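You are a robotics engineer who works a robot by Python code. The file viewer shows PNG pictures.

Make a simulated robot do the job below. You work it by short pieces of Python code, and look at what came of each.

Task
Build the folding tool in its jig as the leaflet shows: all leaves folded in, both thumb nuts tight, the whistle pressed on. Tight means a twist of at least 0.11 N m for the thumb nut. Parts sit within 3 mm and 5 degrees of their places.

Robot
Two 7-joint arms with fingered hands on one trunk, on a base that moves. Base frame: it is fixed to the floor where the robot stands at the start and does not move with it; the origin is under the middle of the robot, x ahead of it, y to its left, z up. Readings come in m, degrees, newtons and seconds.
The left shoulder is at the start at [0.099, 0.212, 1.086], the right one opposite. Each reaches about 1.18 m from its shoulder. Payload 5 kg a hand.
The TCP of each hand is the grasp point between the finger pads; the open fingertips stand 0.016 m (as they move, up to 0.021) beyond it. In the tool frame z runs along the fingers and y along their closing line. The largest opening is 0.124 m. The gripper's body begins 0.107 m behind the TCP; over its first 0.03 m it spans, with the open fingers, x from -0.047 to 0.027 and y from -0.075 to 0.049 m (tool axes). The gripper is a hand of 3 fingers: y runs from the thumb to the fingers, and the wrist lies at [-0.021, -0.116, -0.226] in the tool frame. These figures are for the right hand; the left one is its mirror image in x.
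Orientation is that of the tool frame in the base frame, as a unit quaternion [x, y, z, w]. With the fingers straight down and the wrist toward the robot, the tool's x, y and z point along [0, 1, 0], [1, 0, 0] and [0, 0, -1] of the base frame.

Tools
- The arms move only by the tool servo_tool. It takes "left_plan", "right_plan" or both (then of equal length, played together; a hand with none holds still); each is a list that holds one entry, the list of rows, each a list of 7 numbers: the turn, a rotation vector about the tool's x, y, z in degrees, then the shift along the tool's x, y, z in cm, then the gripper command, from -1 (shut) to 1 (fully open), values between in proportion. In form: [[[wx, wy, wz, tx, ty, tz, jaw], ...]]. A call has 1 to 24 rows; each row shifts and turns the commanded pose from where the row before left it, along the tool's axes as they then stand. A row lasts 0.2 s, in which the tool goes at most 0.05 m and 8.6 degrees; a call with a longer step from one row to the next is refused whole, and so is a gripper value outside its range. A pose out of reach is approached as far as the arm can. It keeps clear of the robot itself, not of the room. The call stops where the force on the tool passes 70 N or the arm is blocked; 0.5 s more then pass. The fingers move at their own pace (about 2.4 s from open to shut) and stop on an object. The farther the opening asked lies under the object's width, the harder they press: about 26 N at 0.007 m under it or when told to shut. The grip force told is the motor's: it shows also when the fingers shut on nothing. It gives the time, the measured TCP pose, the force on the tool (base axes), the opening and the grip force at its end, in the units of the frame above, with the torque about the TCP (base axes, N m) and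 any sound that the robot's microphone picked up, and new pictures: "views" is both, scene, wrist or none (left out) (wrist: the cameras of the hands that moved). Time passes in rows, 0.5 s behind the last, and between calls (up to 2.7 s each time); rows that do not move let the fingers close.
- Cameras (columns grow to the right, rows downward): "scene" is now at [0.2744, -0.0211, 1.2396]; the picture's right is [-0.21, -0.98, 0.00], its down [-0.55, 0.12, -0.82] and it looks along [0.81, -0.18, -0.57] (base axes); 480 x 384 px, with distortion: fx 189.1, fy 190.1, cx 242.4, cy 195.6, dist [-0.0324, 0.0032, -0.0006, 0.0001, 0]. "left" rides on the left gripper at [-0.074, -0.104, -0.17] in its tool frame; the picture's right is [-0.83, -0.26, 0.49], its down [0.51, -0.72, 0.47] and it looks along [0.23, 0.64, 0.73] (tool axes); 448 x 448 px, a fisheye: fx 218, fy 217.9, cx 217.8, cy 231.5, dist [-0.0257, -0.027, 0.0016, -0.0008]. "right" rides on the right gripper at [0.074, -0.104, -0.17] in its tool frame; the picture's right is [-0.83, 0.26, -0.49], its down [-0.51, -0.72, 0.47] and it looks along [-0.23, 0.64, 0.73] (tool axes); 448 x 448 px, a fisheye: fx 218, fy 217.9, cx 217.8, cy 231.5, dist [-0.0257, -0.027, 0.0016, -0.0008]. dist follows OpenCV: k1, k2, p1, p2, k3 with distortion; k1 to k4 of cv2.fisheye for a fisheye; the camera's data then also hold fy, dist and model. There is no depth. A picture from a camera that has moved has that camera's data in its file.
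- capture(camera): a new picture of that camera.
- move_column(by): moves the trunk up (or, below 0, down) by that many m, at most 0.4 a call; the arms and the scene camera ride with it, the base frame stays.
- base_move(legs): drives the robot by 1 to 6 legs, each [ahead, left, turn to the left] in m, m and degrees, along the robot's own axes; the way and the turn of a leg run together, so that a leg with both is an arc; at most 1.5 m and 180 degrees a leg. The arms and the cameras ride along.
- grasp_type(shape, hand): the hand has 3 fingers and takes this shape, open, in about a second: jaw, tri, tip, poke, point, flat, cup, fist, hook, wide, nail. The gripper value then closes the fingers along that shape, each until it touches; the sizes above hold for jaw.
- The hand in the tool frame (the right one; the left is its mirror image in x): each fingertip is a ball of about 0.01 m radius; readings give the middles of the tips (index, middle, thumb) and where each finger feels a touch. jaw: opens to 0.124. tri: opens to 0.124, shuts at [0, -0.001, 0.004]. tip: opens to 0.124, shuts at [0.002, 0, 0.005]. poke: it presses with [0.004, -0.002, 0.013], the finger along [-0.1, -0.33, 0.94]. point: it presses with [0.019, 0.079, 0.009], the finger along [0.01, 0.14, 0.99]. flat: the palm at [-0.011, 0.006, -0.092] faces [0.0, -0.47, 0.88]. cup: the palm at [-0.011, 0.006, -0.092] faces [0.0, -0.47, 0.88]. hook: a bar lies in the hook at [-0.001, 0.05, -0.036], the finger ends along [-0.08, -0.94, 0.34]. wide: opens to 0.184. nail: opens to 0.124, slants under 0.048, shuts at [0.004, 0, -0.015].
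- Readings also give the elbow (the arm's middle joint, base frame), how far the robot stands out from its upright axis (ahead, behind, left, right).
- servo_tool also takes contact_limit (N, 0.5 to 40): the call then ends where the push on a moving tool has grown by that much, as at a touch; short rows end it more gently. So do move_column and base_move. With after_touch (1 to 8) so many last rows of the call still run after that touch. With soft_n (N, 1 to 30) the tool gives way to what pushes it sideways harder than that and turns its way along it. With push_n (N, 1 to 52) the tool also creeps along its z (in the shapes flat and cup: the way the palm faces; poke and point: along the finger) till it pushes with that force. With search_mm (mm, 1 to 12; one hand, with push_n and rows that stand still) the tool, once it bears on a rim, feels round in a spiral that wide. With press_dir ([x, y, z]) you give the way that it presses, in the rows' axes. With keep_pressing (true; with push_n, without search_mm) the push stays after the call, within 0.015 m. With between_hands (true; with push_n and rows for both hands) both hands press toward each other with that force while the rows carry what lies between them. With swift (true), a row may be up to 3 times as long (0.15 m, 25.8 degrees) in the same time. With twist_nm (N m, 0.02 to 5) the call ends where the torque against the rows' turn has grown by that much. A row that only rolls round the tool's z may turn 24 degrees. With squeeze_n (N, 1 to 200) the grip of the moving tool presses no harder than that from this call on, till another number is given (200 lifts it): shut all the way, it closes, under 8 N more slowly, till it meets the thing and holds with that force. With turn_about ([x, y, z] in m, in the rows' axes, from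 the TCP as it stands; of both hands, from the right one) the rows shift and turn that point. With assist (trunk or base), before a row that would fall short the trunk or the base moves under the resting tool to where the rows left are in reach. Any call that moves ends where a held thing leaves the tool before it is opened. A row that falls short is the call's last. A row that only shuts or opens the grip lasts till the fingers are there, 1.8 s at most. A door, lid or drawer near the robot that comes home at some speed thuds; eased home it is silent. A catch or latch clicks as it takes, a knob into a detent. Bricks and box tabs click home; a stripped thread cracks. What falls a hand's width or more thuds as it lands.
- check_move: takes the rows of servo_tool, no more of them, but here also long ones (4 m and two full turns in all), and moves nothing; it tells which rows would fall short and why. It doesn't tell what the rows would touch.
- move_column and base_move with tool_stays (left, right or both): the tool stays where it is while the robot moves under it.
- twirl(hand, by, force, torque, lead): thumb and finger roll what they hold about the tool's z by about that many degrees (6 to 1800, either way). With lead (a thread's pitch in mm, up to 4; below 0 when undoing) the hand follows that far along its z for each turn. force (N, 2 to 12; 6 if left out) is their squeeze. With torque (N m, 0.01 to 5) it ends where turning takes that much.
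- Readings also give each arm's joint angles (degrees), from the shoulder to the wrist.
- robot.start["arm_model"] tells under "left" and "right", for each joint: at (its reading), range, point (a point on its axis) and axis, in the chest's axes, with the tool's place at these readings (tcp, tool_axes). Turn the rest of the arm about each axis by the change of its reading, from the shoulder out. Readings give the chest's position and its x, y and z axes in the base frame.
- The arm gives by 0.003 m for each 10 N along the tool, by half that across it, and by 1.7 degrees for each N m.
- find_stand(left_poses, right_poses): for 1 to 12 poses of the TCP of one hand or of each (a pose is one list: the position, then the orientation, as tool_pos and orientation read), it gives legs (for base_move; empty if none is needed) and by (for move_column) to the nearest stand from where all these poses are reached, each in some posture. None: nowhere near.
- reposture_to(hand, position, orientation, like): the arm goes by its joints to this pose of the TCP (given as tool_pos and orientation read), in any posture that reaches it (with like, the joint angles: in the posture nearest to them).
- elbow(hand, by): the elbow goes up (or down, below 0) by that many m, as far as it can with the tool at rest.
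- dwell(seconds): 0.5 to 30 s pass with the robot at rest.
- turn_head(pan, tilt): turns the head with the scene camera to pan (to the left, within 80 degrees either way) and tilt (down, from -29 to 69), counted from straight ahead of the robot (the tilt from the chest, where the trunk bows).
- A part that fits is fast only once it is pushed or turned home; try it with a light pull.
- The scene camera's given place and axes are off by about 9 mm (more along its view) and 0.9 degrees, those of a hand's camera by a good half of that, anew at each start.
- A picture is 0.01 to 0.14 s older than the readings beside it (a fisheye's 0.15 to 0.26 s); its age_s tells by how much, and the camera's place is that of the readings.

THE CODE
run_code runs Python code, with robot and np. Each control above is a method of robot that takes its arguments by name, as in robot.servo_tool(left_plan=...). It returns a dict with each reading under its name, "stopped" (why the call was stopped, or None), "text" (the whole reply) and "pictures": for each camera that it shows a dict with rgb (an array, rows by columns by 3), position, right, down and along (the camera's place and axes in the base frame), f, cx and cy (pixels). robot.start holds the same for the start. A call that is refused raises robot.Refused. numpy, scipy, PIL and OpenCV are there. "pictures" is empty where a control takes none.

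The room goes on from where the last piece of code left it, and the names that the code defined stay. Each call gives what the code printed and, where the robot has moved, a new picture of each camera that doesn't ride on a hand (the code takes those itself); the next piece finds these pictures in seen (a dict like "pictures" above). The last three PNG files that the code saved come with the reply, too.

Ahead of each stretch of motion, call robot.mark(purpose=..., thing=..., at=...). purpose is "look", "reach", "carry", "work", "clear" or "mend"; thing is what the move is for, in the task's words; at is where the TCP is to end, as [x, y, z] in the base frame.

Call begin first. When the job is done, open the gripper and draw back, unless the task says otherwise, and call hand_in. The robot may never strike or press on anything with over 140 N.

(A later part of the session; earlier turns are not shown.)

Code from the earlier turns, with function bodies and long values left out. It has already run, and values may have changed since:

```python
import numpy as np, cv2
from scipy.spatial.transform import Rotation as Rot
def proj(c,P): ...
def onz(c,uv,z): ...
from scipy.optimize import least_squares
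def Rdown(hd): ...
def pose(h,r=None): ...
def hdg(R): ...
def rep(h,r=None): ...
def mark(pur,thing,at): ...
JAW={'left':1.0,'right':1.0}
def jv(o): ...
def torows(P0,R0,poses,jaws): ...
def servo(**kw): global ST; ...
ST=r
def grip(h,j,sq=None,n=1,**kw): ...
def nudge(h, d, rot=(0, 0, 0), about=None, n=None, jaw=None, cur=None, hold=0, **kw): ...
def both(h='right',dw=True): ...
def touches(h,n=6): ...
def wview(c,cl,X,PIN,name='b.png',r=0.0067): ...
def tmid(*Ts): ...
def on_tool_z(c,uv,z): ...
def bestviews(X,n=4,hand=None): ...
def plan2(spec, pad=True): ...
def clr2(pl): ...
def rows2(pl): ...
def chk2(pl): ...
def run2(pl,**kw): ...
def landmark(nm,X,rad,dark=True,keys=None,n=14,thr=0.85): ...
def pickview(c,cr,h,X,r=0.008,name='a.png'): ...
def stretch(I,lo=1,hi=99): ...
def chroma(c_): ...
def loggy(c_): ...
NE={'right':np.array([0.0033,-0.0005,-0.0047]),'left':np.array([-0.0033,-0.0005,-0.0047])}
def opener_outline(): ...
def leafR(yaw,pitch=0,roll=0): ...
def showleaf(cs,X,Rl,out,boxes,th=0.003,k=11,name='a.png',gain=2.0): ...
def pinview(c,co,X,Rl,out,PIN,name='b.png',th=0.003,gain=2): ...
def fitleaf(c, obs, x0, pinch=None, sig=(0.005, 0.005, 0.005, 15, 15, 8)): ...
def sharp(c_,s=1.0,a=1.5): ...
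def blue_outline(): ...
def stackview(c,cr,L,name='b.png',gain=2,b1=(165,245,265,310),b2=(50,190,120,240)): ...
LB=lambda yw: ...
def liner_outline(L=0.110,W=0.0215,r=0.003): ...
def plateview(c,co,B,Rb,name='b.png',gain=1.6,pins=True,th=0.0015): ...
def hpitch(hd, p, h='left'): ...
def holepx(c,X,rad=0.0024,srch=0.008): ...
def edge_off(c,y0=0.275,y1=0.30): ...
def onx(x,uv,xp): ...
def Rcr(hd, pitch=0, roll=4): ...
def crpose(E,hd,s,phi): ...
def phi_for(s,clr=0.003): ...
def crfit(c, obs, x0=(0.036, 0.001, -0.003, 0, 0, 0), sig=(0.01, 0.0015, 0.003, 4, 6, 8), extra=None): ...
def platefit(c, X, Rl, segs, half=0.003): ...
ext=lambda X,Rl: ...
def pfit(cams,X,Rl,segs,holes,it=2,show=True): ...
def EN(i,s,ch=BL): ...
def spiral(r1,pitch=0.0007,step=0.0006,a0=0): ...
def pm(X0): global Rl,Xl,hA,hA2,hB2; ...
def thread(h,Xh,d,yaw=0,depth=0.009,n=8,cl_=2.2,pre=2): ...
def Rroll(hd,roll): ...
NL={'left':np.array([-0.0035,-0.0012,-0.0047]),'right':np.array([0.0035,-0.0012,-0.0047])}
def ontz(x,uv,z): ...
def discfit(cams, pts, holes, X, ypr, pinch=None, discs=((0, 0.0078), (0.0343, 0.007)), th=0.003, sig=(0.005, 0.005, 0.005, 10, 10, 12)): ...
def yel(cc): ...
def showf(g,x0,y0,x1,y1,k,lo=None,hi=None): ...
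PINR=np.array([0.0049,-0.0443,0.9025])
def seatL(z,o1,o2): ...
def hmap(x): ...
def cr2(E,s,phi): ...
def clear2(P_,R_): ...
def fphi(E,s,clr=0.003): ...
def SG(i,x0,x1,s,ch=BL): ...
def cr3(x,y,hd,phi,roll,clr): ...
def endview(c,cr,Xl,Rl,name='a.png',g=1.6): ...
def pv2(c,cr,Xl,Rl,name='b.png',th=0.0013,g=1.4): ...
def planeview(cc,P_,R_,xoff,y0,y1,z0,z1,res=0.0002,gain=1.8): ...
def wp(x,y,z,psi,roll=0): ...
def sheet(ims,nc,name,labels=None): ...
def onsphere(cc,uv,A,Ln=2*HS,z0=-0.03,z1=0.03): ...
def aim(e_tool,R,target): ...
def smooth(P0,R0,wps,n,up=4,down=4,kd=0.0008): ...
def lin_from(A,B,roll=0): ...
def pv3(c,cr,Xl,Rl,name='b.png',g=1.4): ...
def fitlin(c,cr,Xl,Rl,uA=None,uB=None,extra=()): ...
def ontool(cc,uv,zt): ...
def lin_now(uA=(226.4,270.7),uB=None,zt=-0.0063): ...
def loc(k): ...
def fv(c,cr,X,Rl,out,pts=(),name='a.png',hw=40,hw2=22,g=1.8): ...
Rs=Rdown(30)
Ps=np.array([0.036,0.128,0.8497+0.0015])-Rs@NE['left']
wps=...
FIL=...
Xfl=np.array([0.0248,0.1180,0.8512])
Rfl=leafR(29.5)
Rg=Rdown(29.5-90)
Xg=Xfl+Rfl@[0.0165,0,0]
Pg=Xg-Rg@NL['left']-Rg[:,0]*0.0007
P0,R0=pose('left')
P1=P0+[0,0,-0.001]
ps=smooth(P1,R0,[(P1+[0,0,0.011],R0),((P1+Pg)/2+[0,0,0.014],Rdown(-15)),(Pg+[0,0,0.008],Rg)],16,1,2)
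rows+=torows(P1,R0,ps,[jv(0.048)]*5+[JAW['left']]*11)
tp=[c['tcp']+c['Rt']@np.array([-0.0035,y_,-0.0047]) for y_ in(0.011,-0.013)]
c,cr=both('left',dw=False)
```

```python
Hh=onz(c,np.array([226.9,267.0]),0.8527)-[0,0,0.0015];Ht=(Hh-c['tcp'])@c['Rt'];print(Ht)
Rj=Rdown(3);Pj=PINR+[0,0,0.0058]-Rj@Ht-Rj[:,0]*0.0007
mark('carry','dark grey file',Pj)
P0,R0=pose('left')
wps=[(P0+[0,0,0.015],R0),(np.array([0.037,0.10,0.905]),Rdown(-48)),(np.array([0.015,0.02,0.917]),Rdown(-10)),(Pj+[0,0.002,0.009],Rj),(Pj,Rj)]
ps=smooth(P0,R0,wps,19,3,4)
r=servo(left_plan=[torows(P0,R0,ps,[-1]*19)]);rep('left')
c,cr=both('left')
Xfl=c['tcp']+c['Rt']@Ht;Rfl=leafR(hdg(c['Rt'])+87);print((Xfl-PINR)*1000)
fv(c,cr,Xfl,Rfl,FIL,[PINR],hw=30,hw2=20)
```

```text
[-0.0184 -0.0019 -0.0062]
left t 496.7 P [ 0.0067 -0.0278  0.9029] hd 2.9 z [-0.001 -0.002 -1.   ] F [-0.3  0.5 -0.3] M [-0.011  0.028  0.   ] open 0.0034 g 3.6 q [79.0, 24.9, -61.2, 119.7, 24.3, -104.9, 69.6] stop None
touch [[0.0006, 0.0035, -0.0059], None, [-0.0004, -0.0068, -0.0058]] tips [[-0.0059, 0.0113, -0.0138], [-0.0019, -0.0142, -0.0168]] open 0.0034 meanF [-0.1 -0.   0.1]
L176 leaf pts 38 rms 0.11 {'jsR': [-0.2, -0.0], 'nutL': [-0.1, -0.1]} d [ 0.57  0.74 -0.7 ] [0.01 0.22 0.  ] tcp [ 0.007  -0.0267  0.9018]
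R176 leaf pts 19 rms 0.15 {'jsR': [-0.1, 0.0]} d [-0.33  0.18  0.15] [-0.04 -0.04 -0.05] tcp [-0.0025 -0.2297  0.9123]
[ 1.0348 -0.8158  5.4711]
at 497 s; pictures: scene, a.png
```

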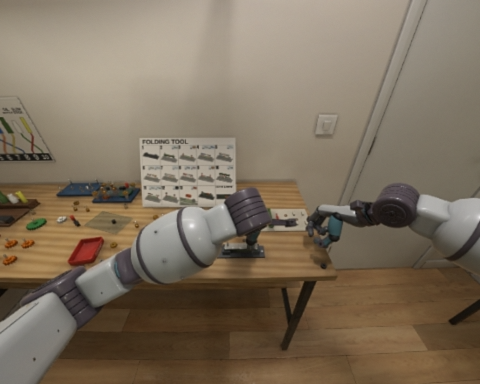

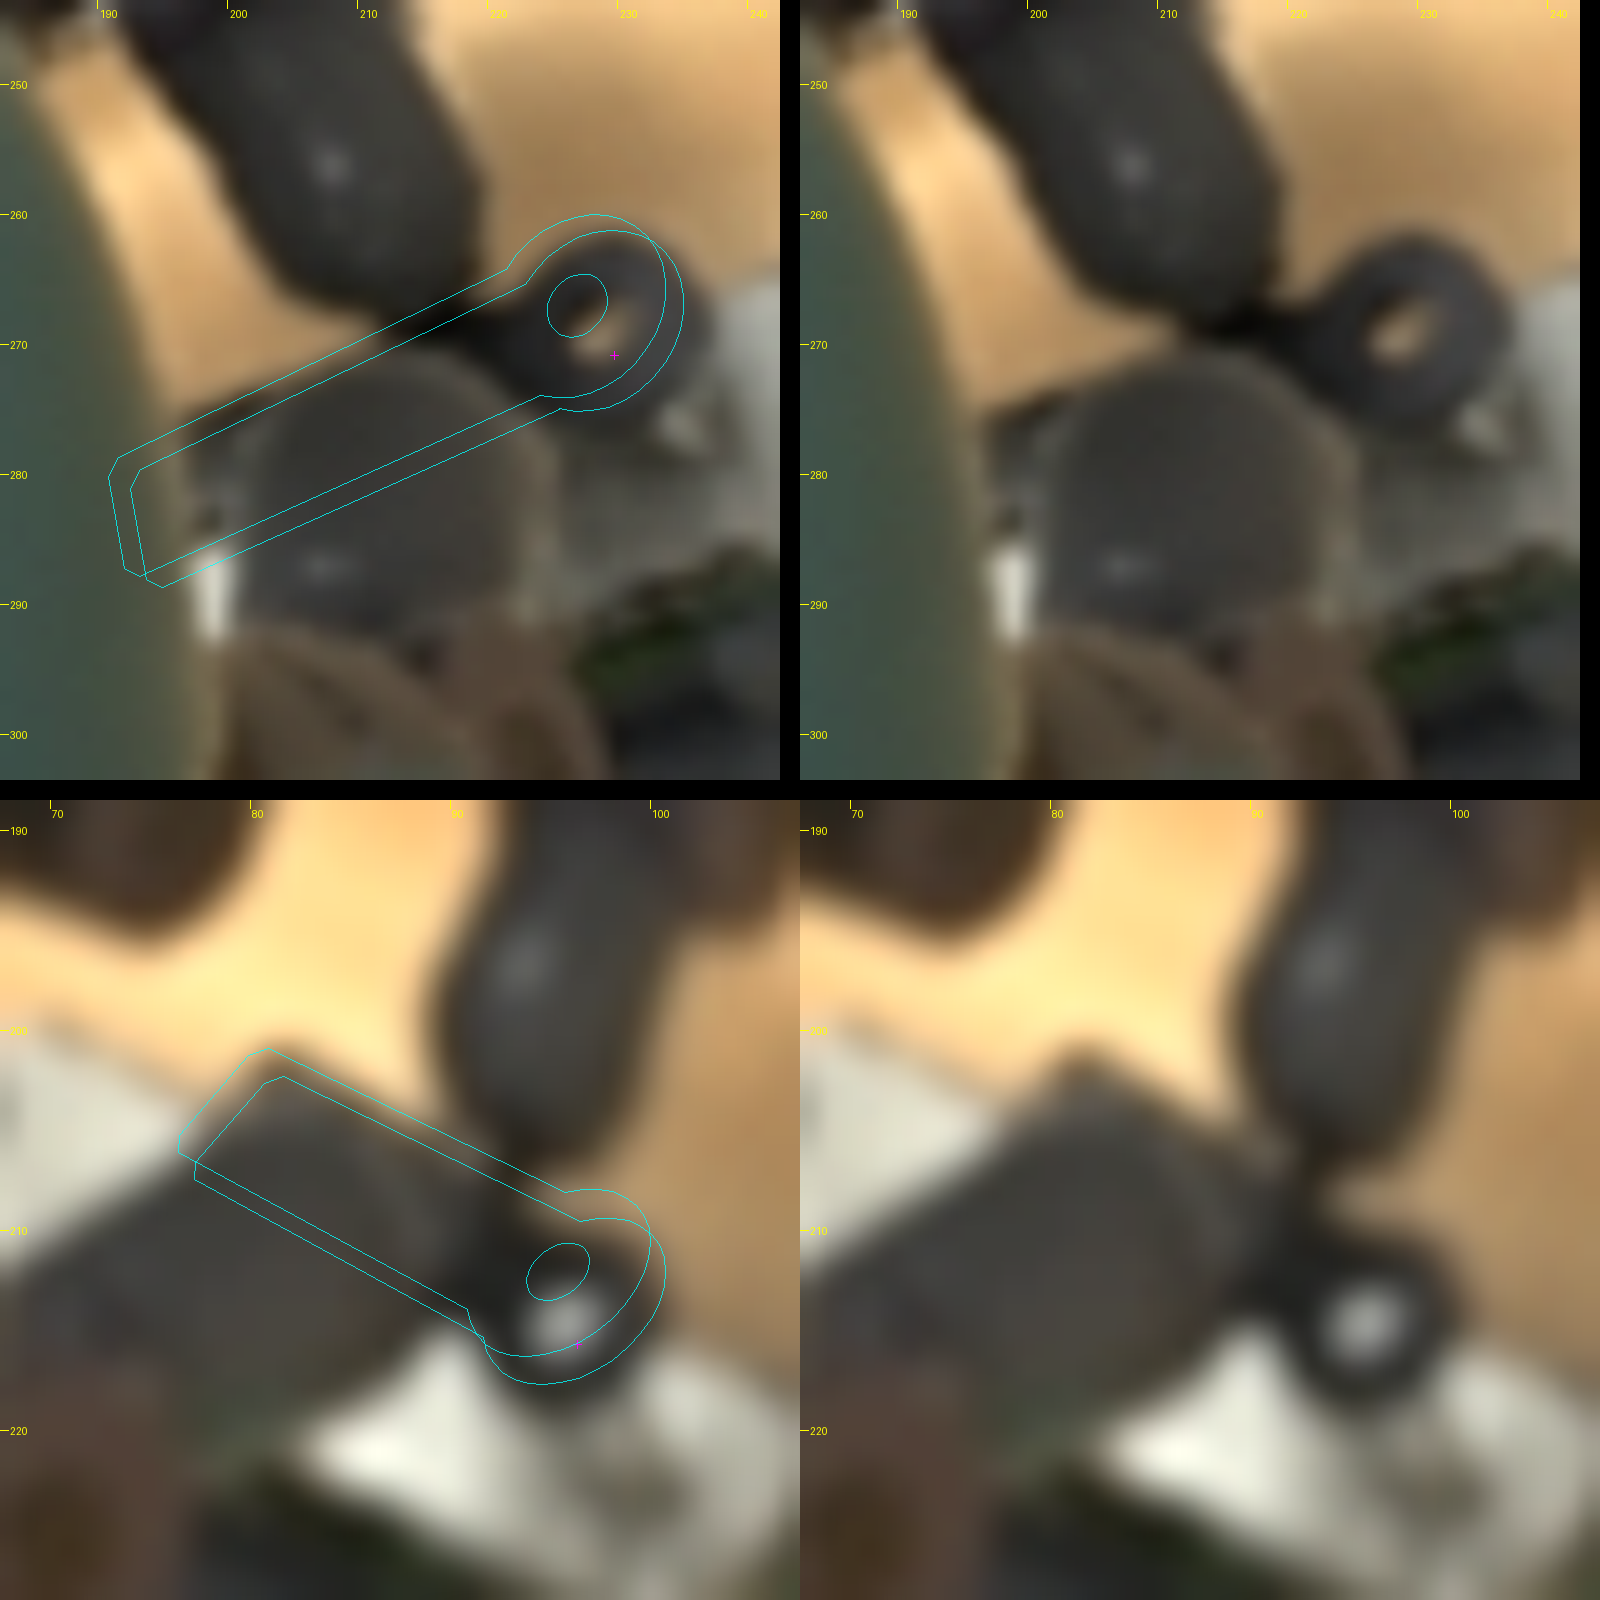

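```python
obs=[(c,np.array([0,0,0.]),np.array([228.6,269.0]),0.25),(cr,np.array([0,0,0.]),np.array([95.8,214.5]),0.25),
     (c,(np.array([0.03,-0.0053,0.0015]),[1,0,0]),np.array([199,275.2]),0.3),
     (cr,(np.array([0.028,-0.0053,0.0015]),[1,0,0]),np.array([86,203.4]),0.3),
     (cr,np.array([0.040,-0.0046,0.0015]),np.array([81.4,201.1]),0.5)]
Xfl,Rfl=fitleaf(c,obs,[*Xfl,88,-8,0],pinch=np.array([-0.002,-0.0016,-0.0062]),sig=(0.005,0.005,0.005,15,15,6))
print((Xfl-PINR)*1000)
fv(c,cr,Xfl,Rfl,FIL,[PINR],hw=30,hw2=20)
```

```text
fit [ 0.0046 -0.0454  0.9067 86.8947 -1.697   2.3114] sd [0.0004 0.0003 0.0006 0.9055 1.6581 5.7258] res [ 0.9  0.3 -0.6 -1.3 -0.3  0.2 -0.6 -0.3  0.1  1.1]
[-0.2931 -1.1069  4.2468]
at 497 s; pictures: a.png
```

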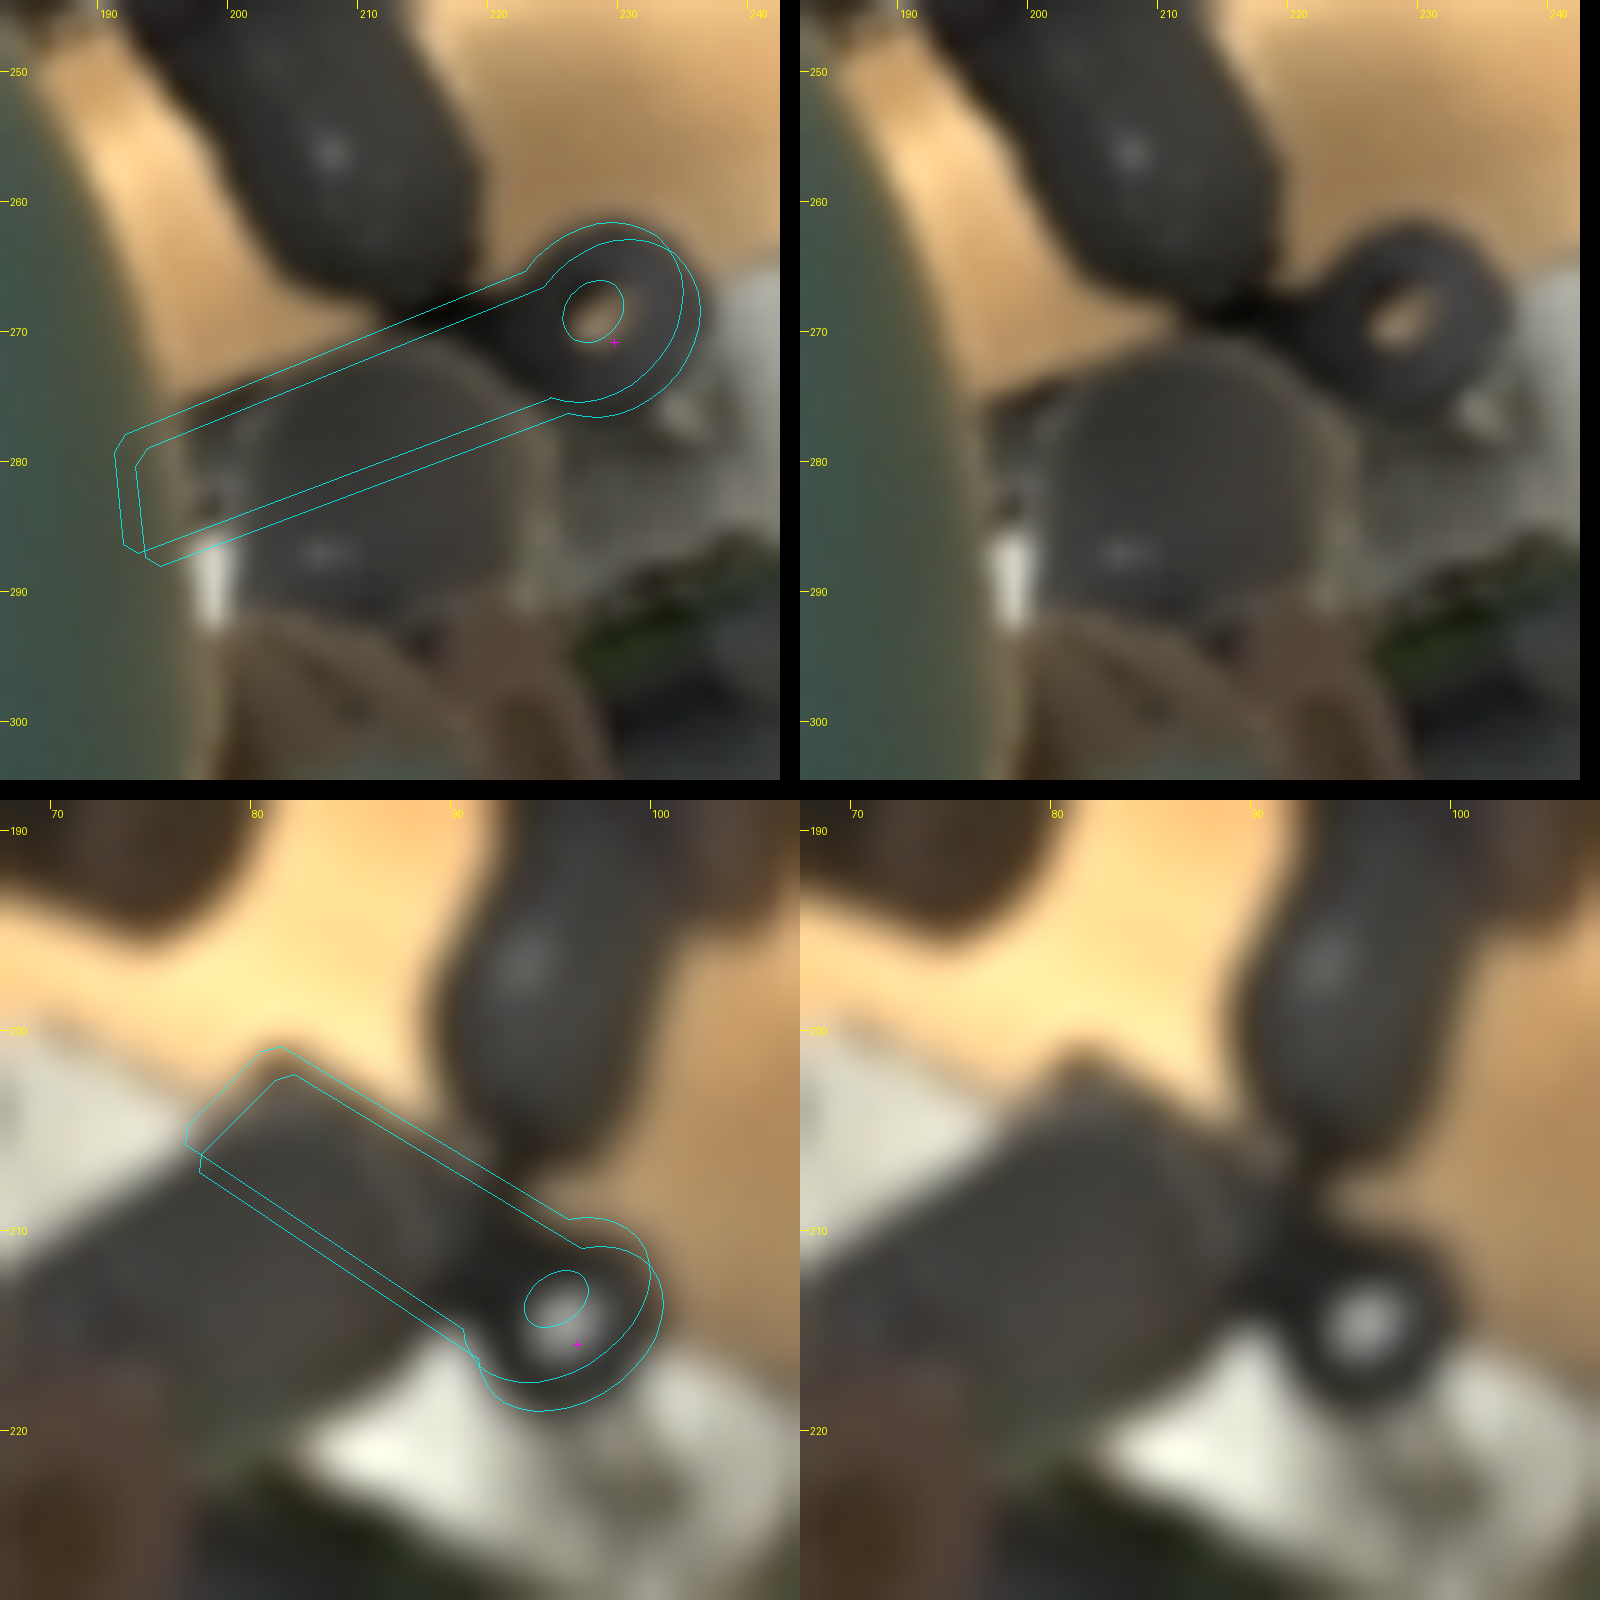

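```python
mark('carry','dark grey file',pose('left')[0]+[0,0,-0.009])
Ht=(Xfl+[0.0004,0.00025,-0.0005]-c['tcp'])@c['Rt'];Rlt=c['Rt'].T@Rfl
r=thread('left',Xfl,[-0.0001,0.00085,-0.0005],yaw=3,depth=0.0085,n=8,cl_=1.6)
c,cr=both('left')
Xfl=c['tcp']+c['Rt']@Ht;Rfl=c['Rt']@Rlt;print((Xfl-PINR)*1000)
fv(c,cr,Xfl,Rfl,FIL,[PINR],hw=30,hw2=20)
```

```text
left t 499.7 P [ 0.0047 -0.0275  0.8914] hd 6.1 z [-0.001 -0.002 -1.   ] F [-0.1 -0.3  0.3] M [0.015 0.017 0.   ] open 0.0034 g 2.9 q [78.3, 24.6, -62.0, 119.4, 22.7, -105.9, 72.4] stop None
   err mm [-0.8 -0.7 -2.7]
touch [[0.0, 0.0041, -0.0065], None, [0.0007, -0.0071, -0.0062]] tips [[-0.0059, 0.0113, -0.0138], [-0.0019, -0.0142, -0.0168]] open 0.0034 meanF [ 0.  -0.2  0. ]
L177 leaf pts 39 rms 0.15 {'jsR': [-0.2, -0.0], 'nutL': [-0.1, -0.1]} d [ 0.41  0.62 -0.13] [-0.01  0.11 -0.05] tcp [ 0.0056 -0.0255  0.892 ]
R177 leaf pts 19 rms 0.15 {'jsR': [-0.1, -0.0]} d [-0.28  0.28  0.16] [-0.05 -0.03 -0.04] tcp [-0.0025 -0.2297  0.9123]
[-0.2991  0.2128 -6.0233]
at 500 s; pictures: scene, a.png
```

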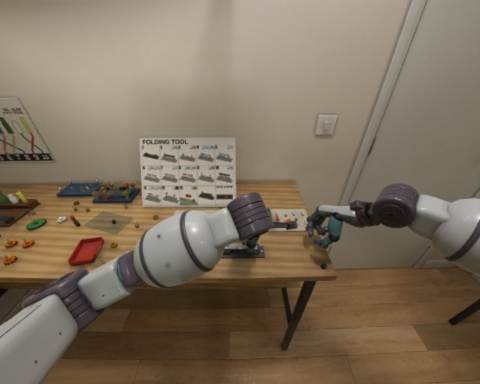

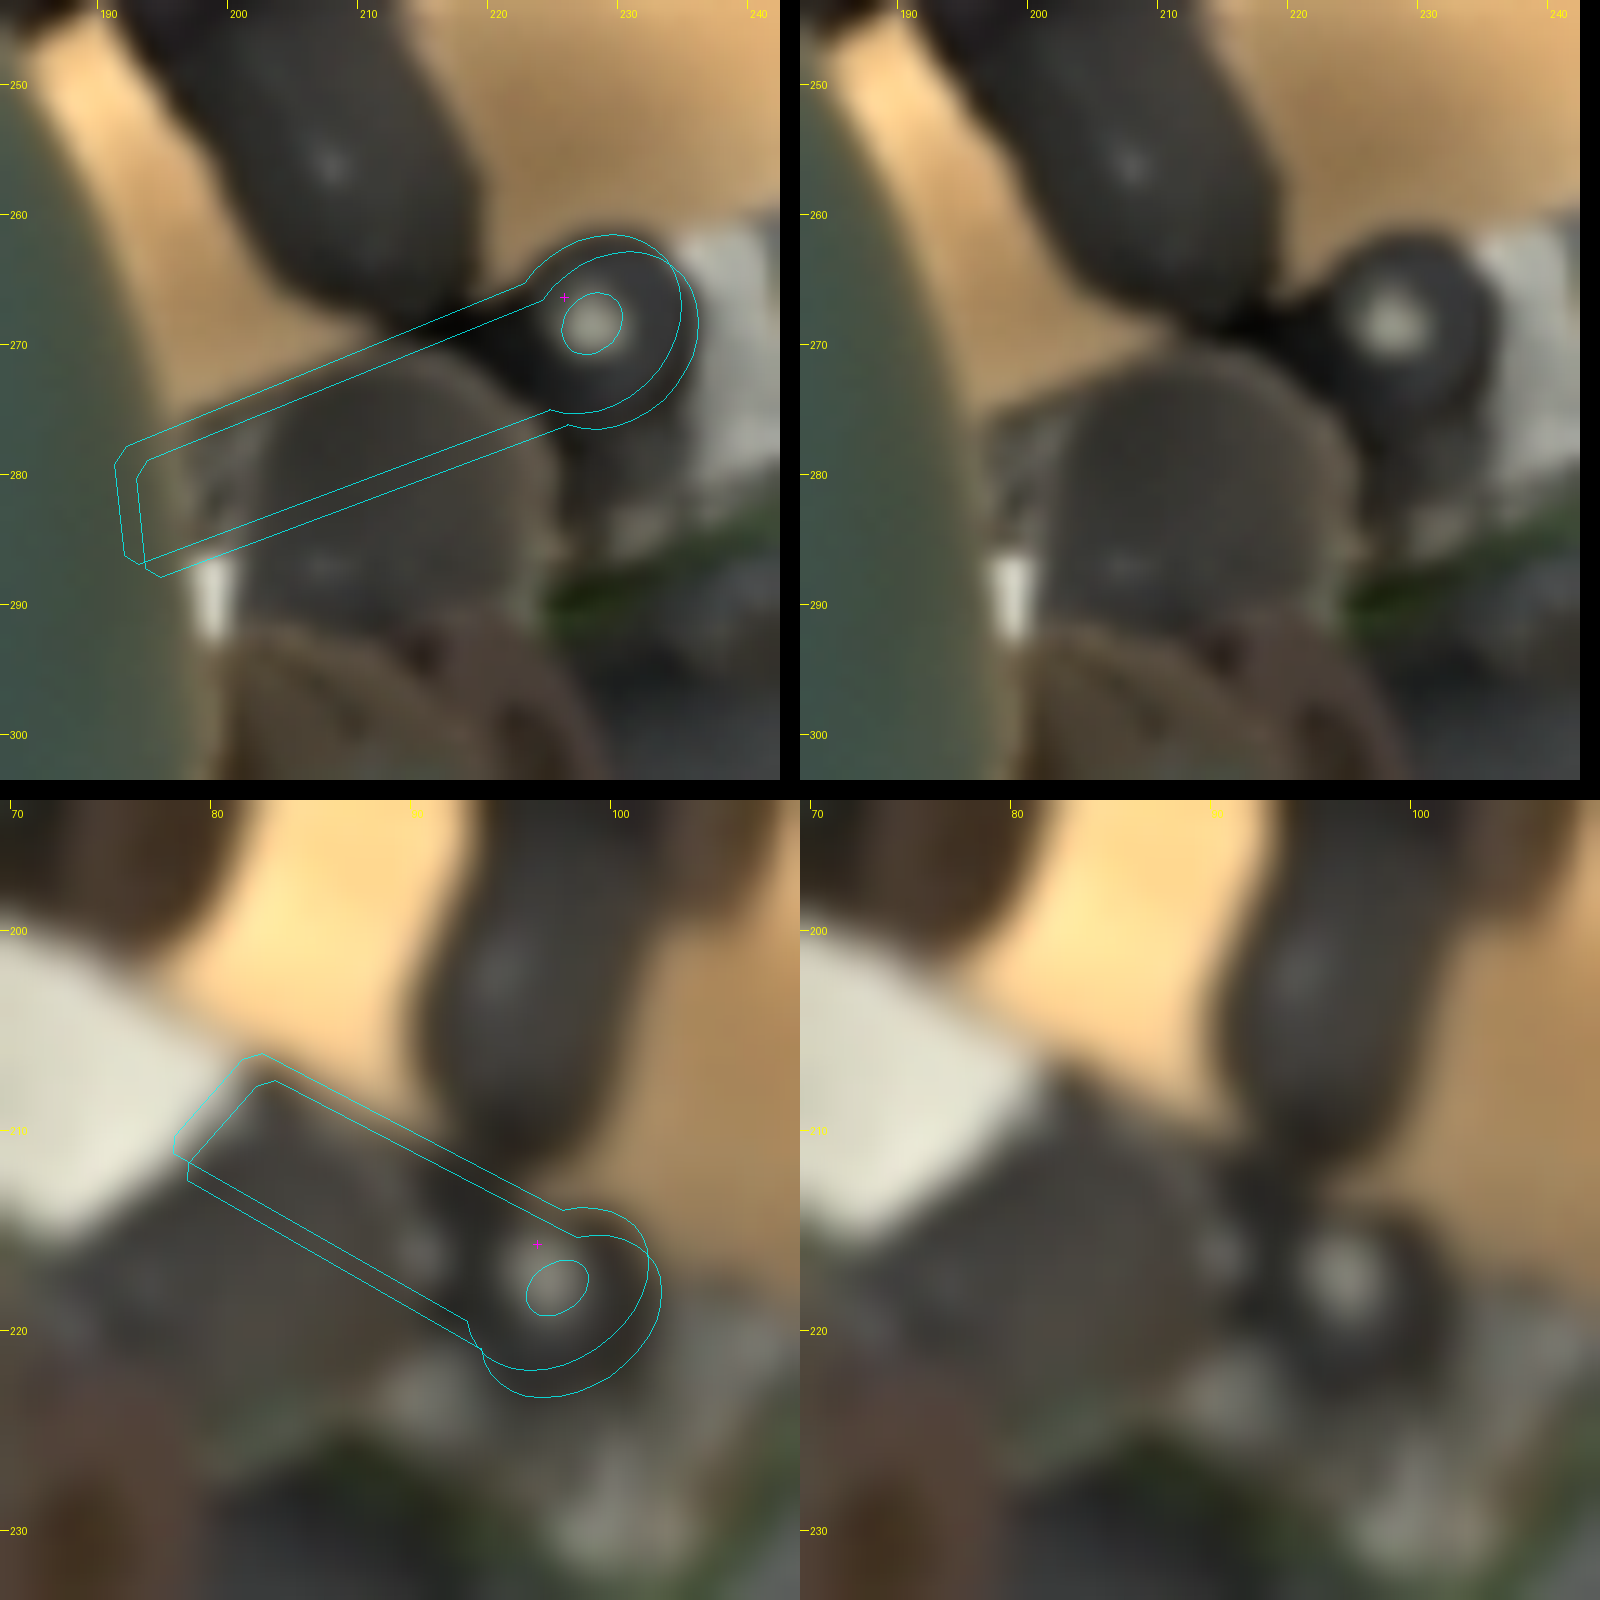

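```python
mark('carry','dark grey file',pose('left')[0]+[0,0,-0.009])
r=nudge('left',[0.0002,-0.0002,-0.0092],n=7,contact_limit=1.8)
c,cr=both('left')
Xfl=c['tcp']+c['Rt']@Ht;Rfl=c['Rt']@Rlt;print((Xfl-PINR)*1000,Rot.from_matrix(Rfl).as_euler('ZYX',degrees=True))
fv(c,cr,Xfl,Rfl,FIL,[PINR],hw=30,hw2=20)
```

```text
left t 502.0 P [ 0.004  -0.0253  0.8826] hd 6.1 z [-0.001 -0.002 -1.   ] F [-0.1 -0.4  0.6] M [-0.024 -0.02  -0.01 ] open 0.0034 g 3.4 q [77.6, 24.9, -62.4, 119.2, 21.9, -105.1, 72.5] stop None
touch [[-0.0004, 0.004, -0.006], None, [0.0014, -0.0064, -0.0051]] tips [[-0.0059, 0.0113, -0.0138], [-0.0043, -0.015, -0.0161]] open 0.0034 meanF [0.4 0.1 0. ]
L178 leaf pts 39 rms 0.12 {'jsR': [-0.1, -0.1], 'nutL': [-0.1, -0.1]} d [0.87 0.37 0.17] [-0.01  0.11 -0.01] tcp [ 0.0049 -0.0247  0.8828]
R178 leaf pts 18 rms 0.14 {'jsR': [-0.1, 0.0]} d [-0.31  0.22  0.14] [-0.03 -0.03 -0.04] tcp [-0.0025 -0.2297  0.9123]
[ -0.951    1.0482 -15.2326] [89.9942 -1.6553  2.2458]
at 503 s; pictures: scene, a.png
```

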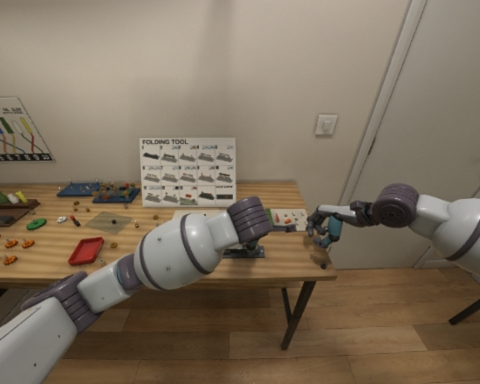

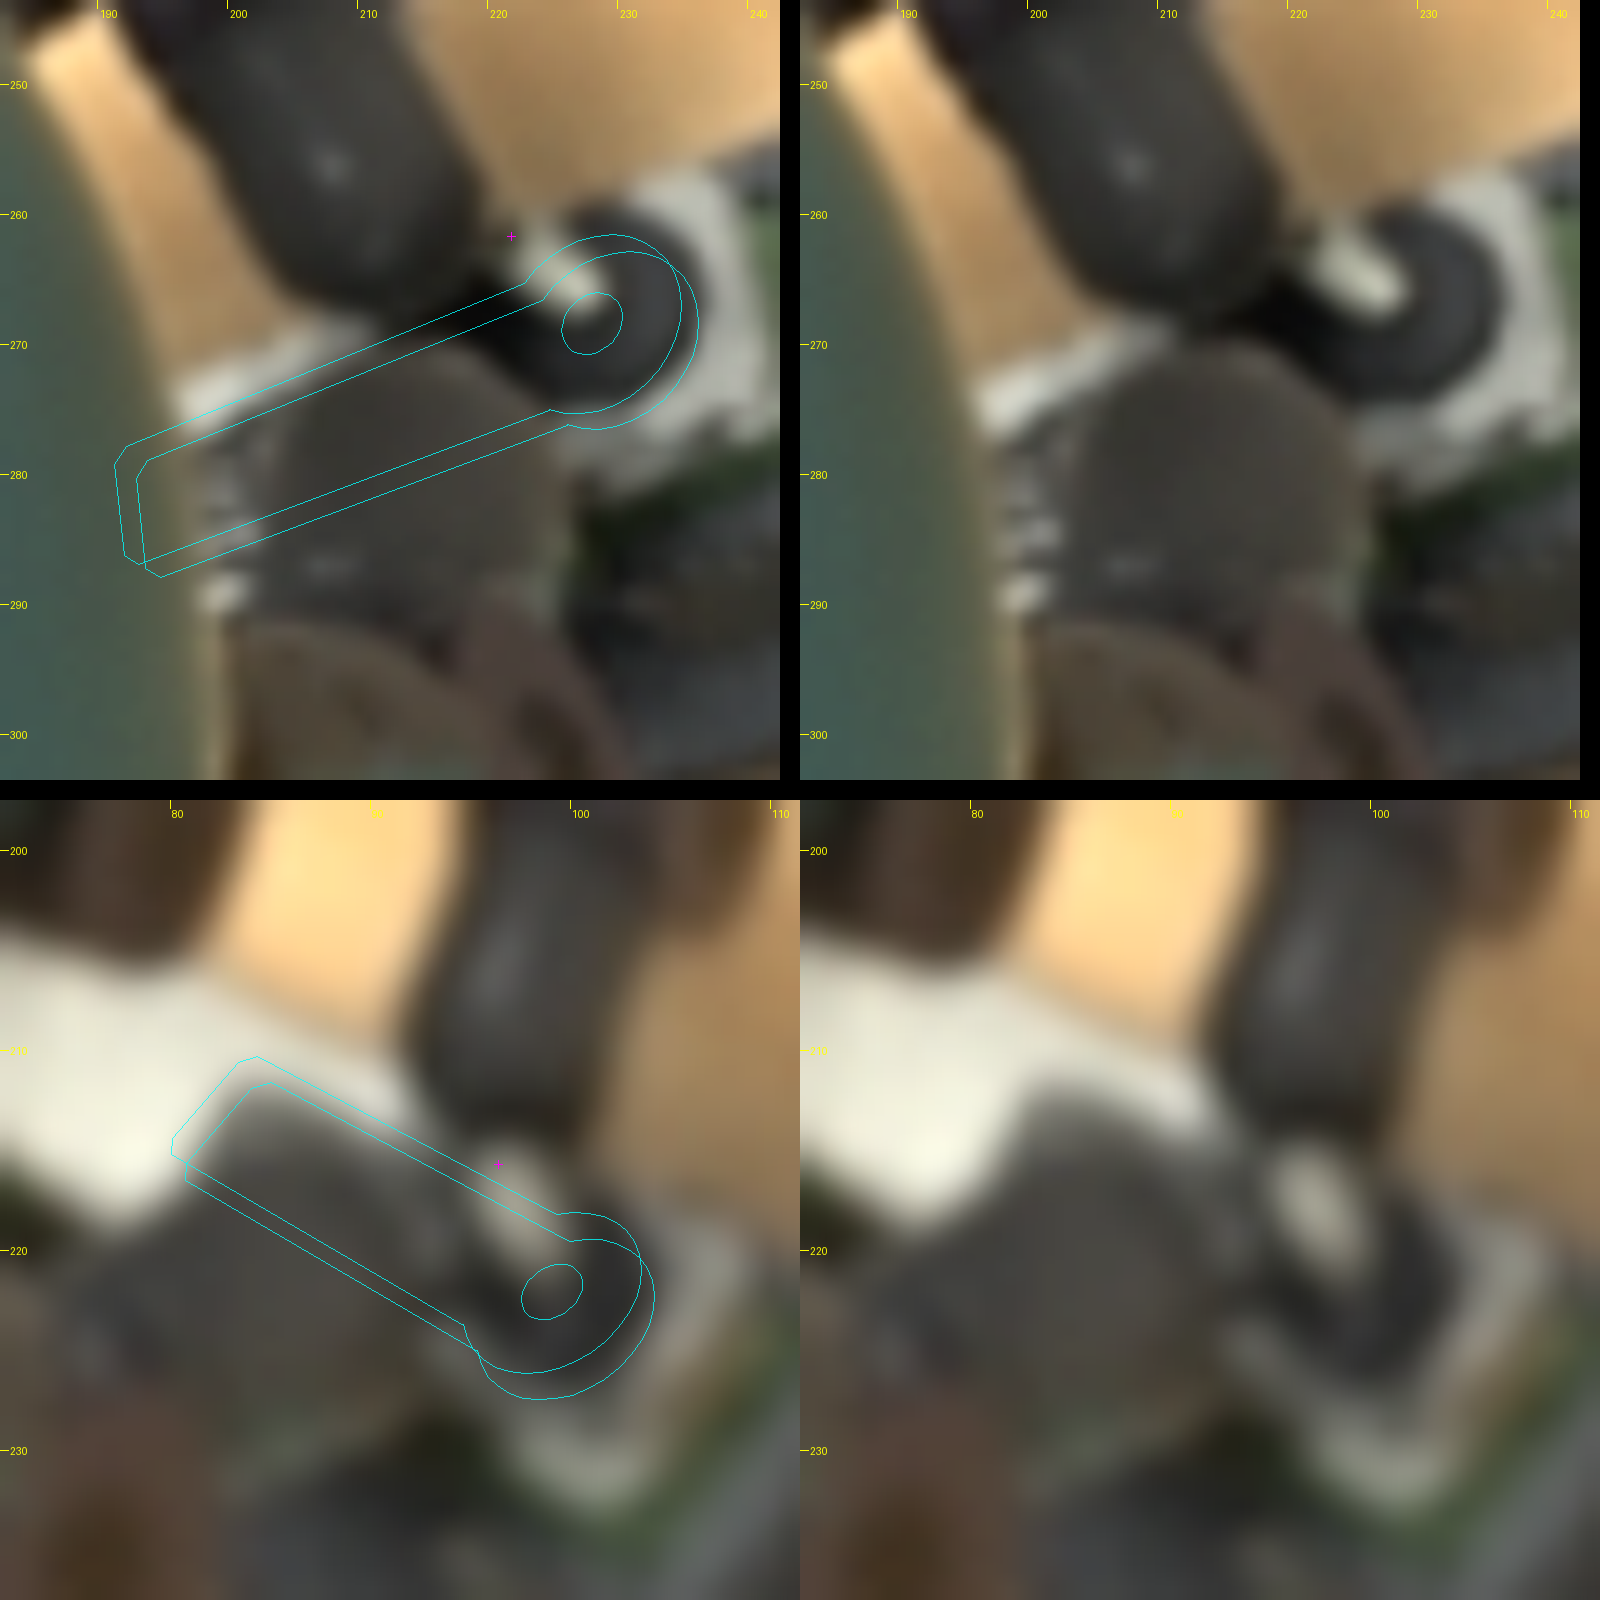

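```python
def seatfit(PIN,obs,z0,yaw0,zs=0.002):
    def f(x):
        X=np.array([PIN[0]+x[3],PIN[1]+x[4],x[0]]);Rl=leafR(x[1],x[2]);o=[]
        for cc,m,uv,sg in obs:
            if isinstance(m,tuple):
                a,b=proj(cc,[X+Rl@m[0],X+Rl@(np.array(m[0])+0.002*np.array(m[1]))]);t=(b-a)/np.linalg.norm(b-a);o.append((t[0]*(uv[1]-a[1])-t[1]*(uv[0]-a[0]))/sg)
            else: o+=list((proj(cc,X+Rl@m)-uv)/sg)
        return np.r_[o,(x[0]-z0)/zs,x[2]/2,x[3]/0.0003,x[4]/0.0003]
    r_=least_squares(f,[z0,yaw0,0,0,0],x_scale=[1e-3,1,1,1e-3,1e-3]);x=r_.x;sd=np.sqrt(np.diag(np.linalg.inv(r_.jac.T@r_.jac)))
    print('z %.4f yaw %.1f pitch %.1f'%tuple(x[:3]),'sd',sd[:3].round(4),'res',r_.fun.round(1));return np.array([PIN[0]+x[3],PIN[1]+x[4],x[0]]),leafR(x[1],x[2])
obs=[(c,np.array([0,0,0.]),np.array([228.3,266.9]),0.4),
     (c,(np.array([0.03,-0.0053,0.0015]),[1,0,0]),np.array([199,277.3]),0.3),
     (cr,(np.array([0.028,-0.0053,0.0015]),[1,0,0]),np.array([88.5,213.6]),0.3),
     (cr,np.array([0.040,-0.0046,0.0015]),np.array([83.7,211.6]),0.5)]
Xfl,Rfl=seatfit(PINR,obs,0.888,92)
fv(c,cr,Xfl,Rfl,FIL,[PINR],hw=30,hw2=20)
```

```text
z 0.8890 yaw 95.3 pitch 2.0 sd [0.0007 0.8976 1.3047] res [ 0.8  0.4 -0.9  0.1 -0.9  1.2  0.5  1.   0.2  0.3]
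at 503 s; pictures: a.png
```

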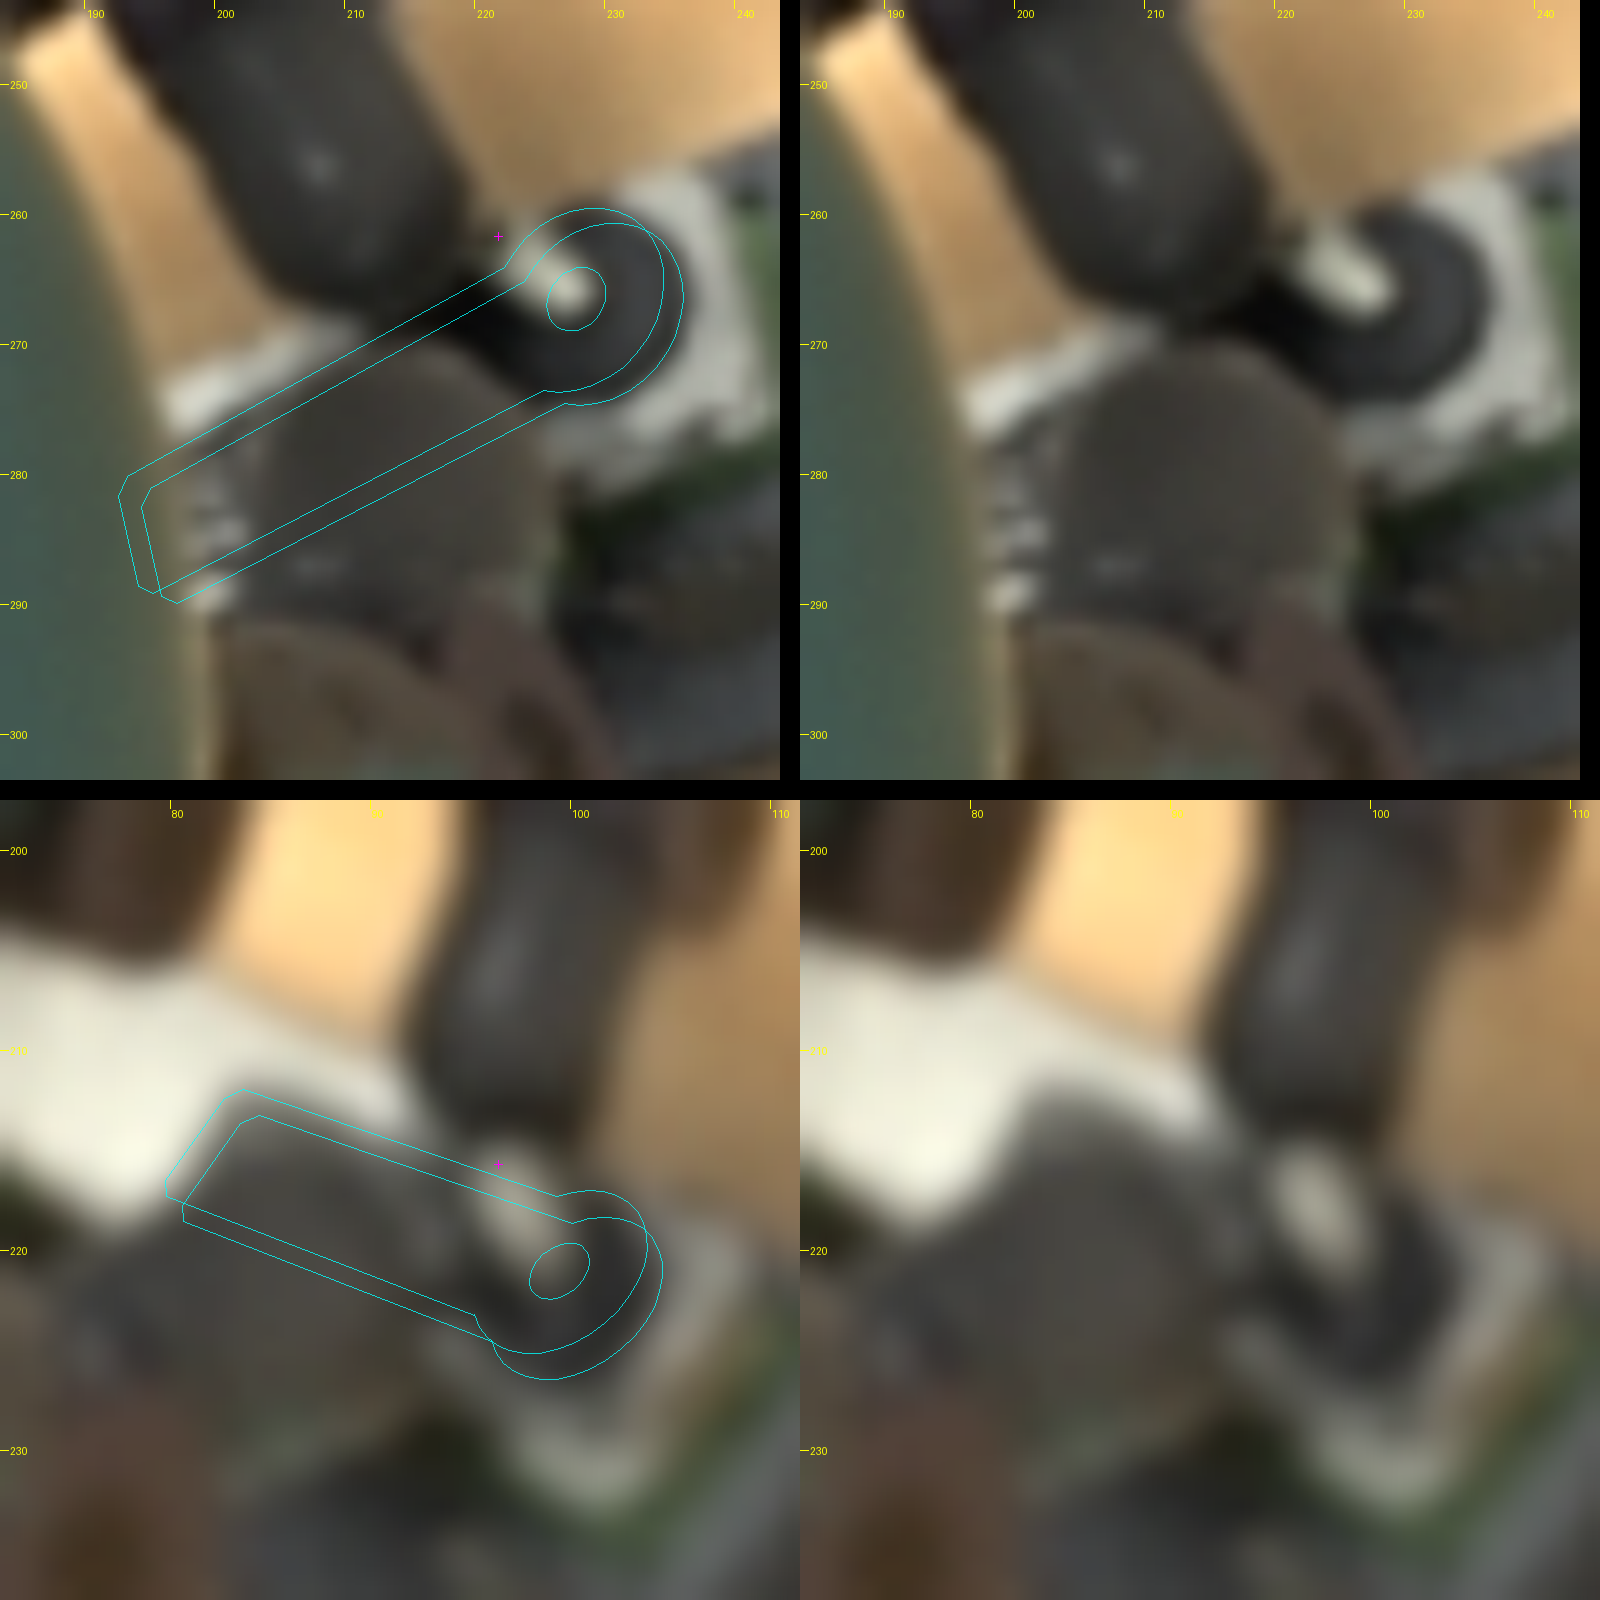

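```python
P0,R0=pose('left');ab=P0+(Xfl-c['tcp'])
r=nudge('left',[0,-0.0003,-0.0009],rot=(0,0,-5),about=ab,n=3,contact_limit=2.0)
c,cr=both('left')
Rfl=leafR(90);Xfl=np.array([*PINR[:2],0.888])
fv(c,cr,Xfl,Rfl,FIL,[PINR],hw=30,hw2=20)
```

```text
left t 503.6 P [ 0.0063 -0.0275  0.8811] hd 1.3 z [ 0.001 -0.006 -1.   ] F [ 0.1 -0.8 -0.2] M [-0.046  0.036  0.01 ] open 0.0034 g 3.6 q [77.6, 26.1, -62.2, 119.4, 23.6, -101.3, 68.8] stop None
touch [[0.0006, 0.005, -0.0065], None, [-0.0034, -0.0073, -0.0062]] tips [[-0.0059, 0.0113, -0.0138], [-0.003, -0.0129, -0.0161]] open 0.0034 meanF [ 0.1 -0.1 -0.4]
L179 leaf pts 37 rms 0.11 {'jsR': [-0.1, -0.0], 'nutL': [-0.2, -0.0]} d [0.16 1.57 0.36] [0.08 0.14 0.04] tcp [ 0.0069 -0.0259  0.8817]
R179 leaf pts 19 rms 0.17 {'jsR': [-0.1, 0.0]} d [-0.36  0.15  0.1 ] [-0.05 -0.03 -0.06] tcp [-0.0027 -0.2298  0.9123]
at 504 s; pictures: scene, a.png
```

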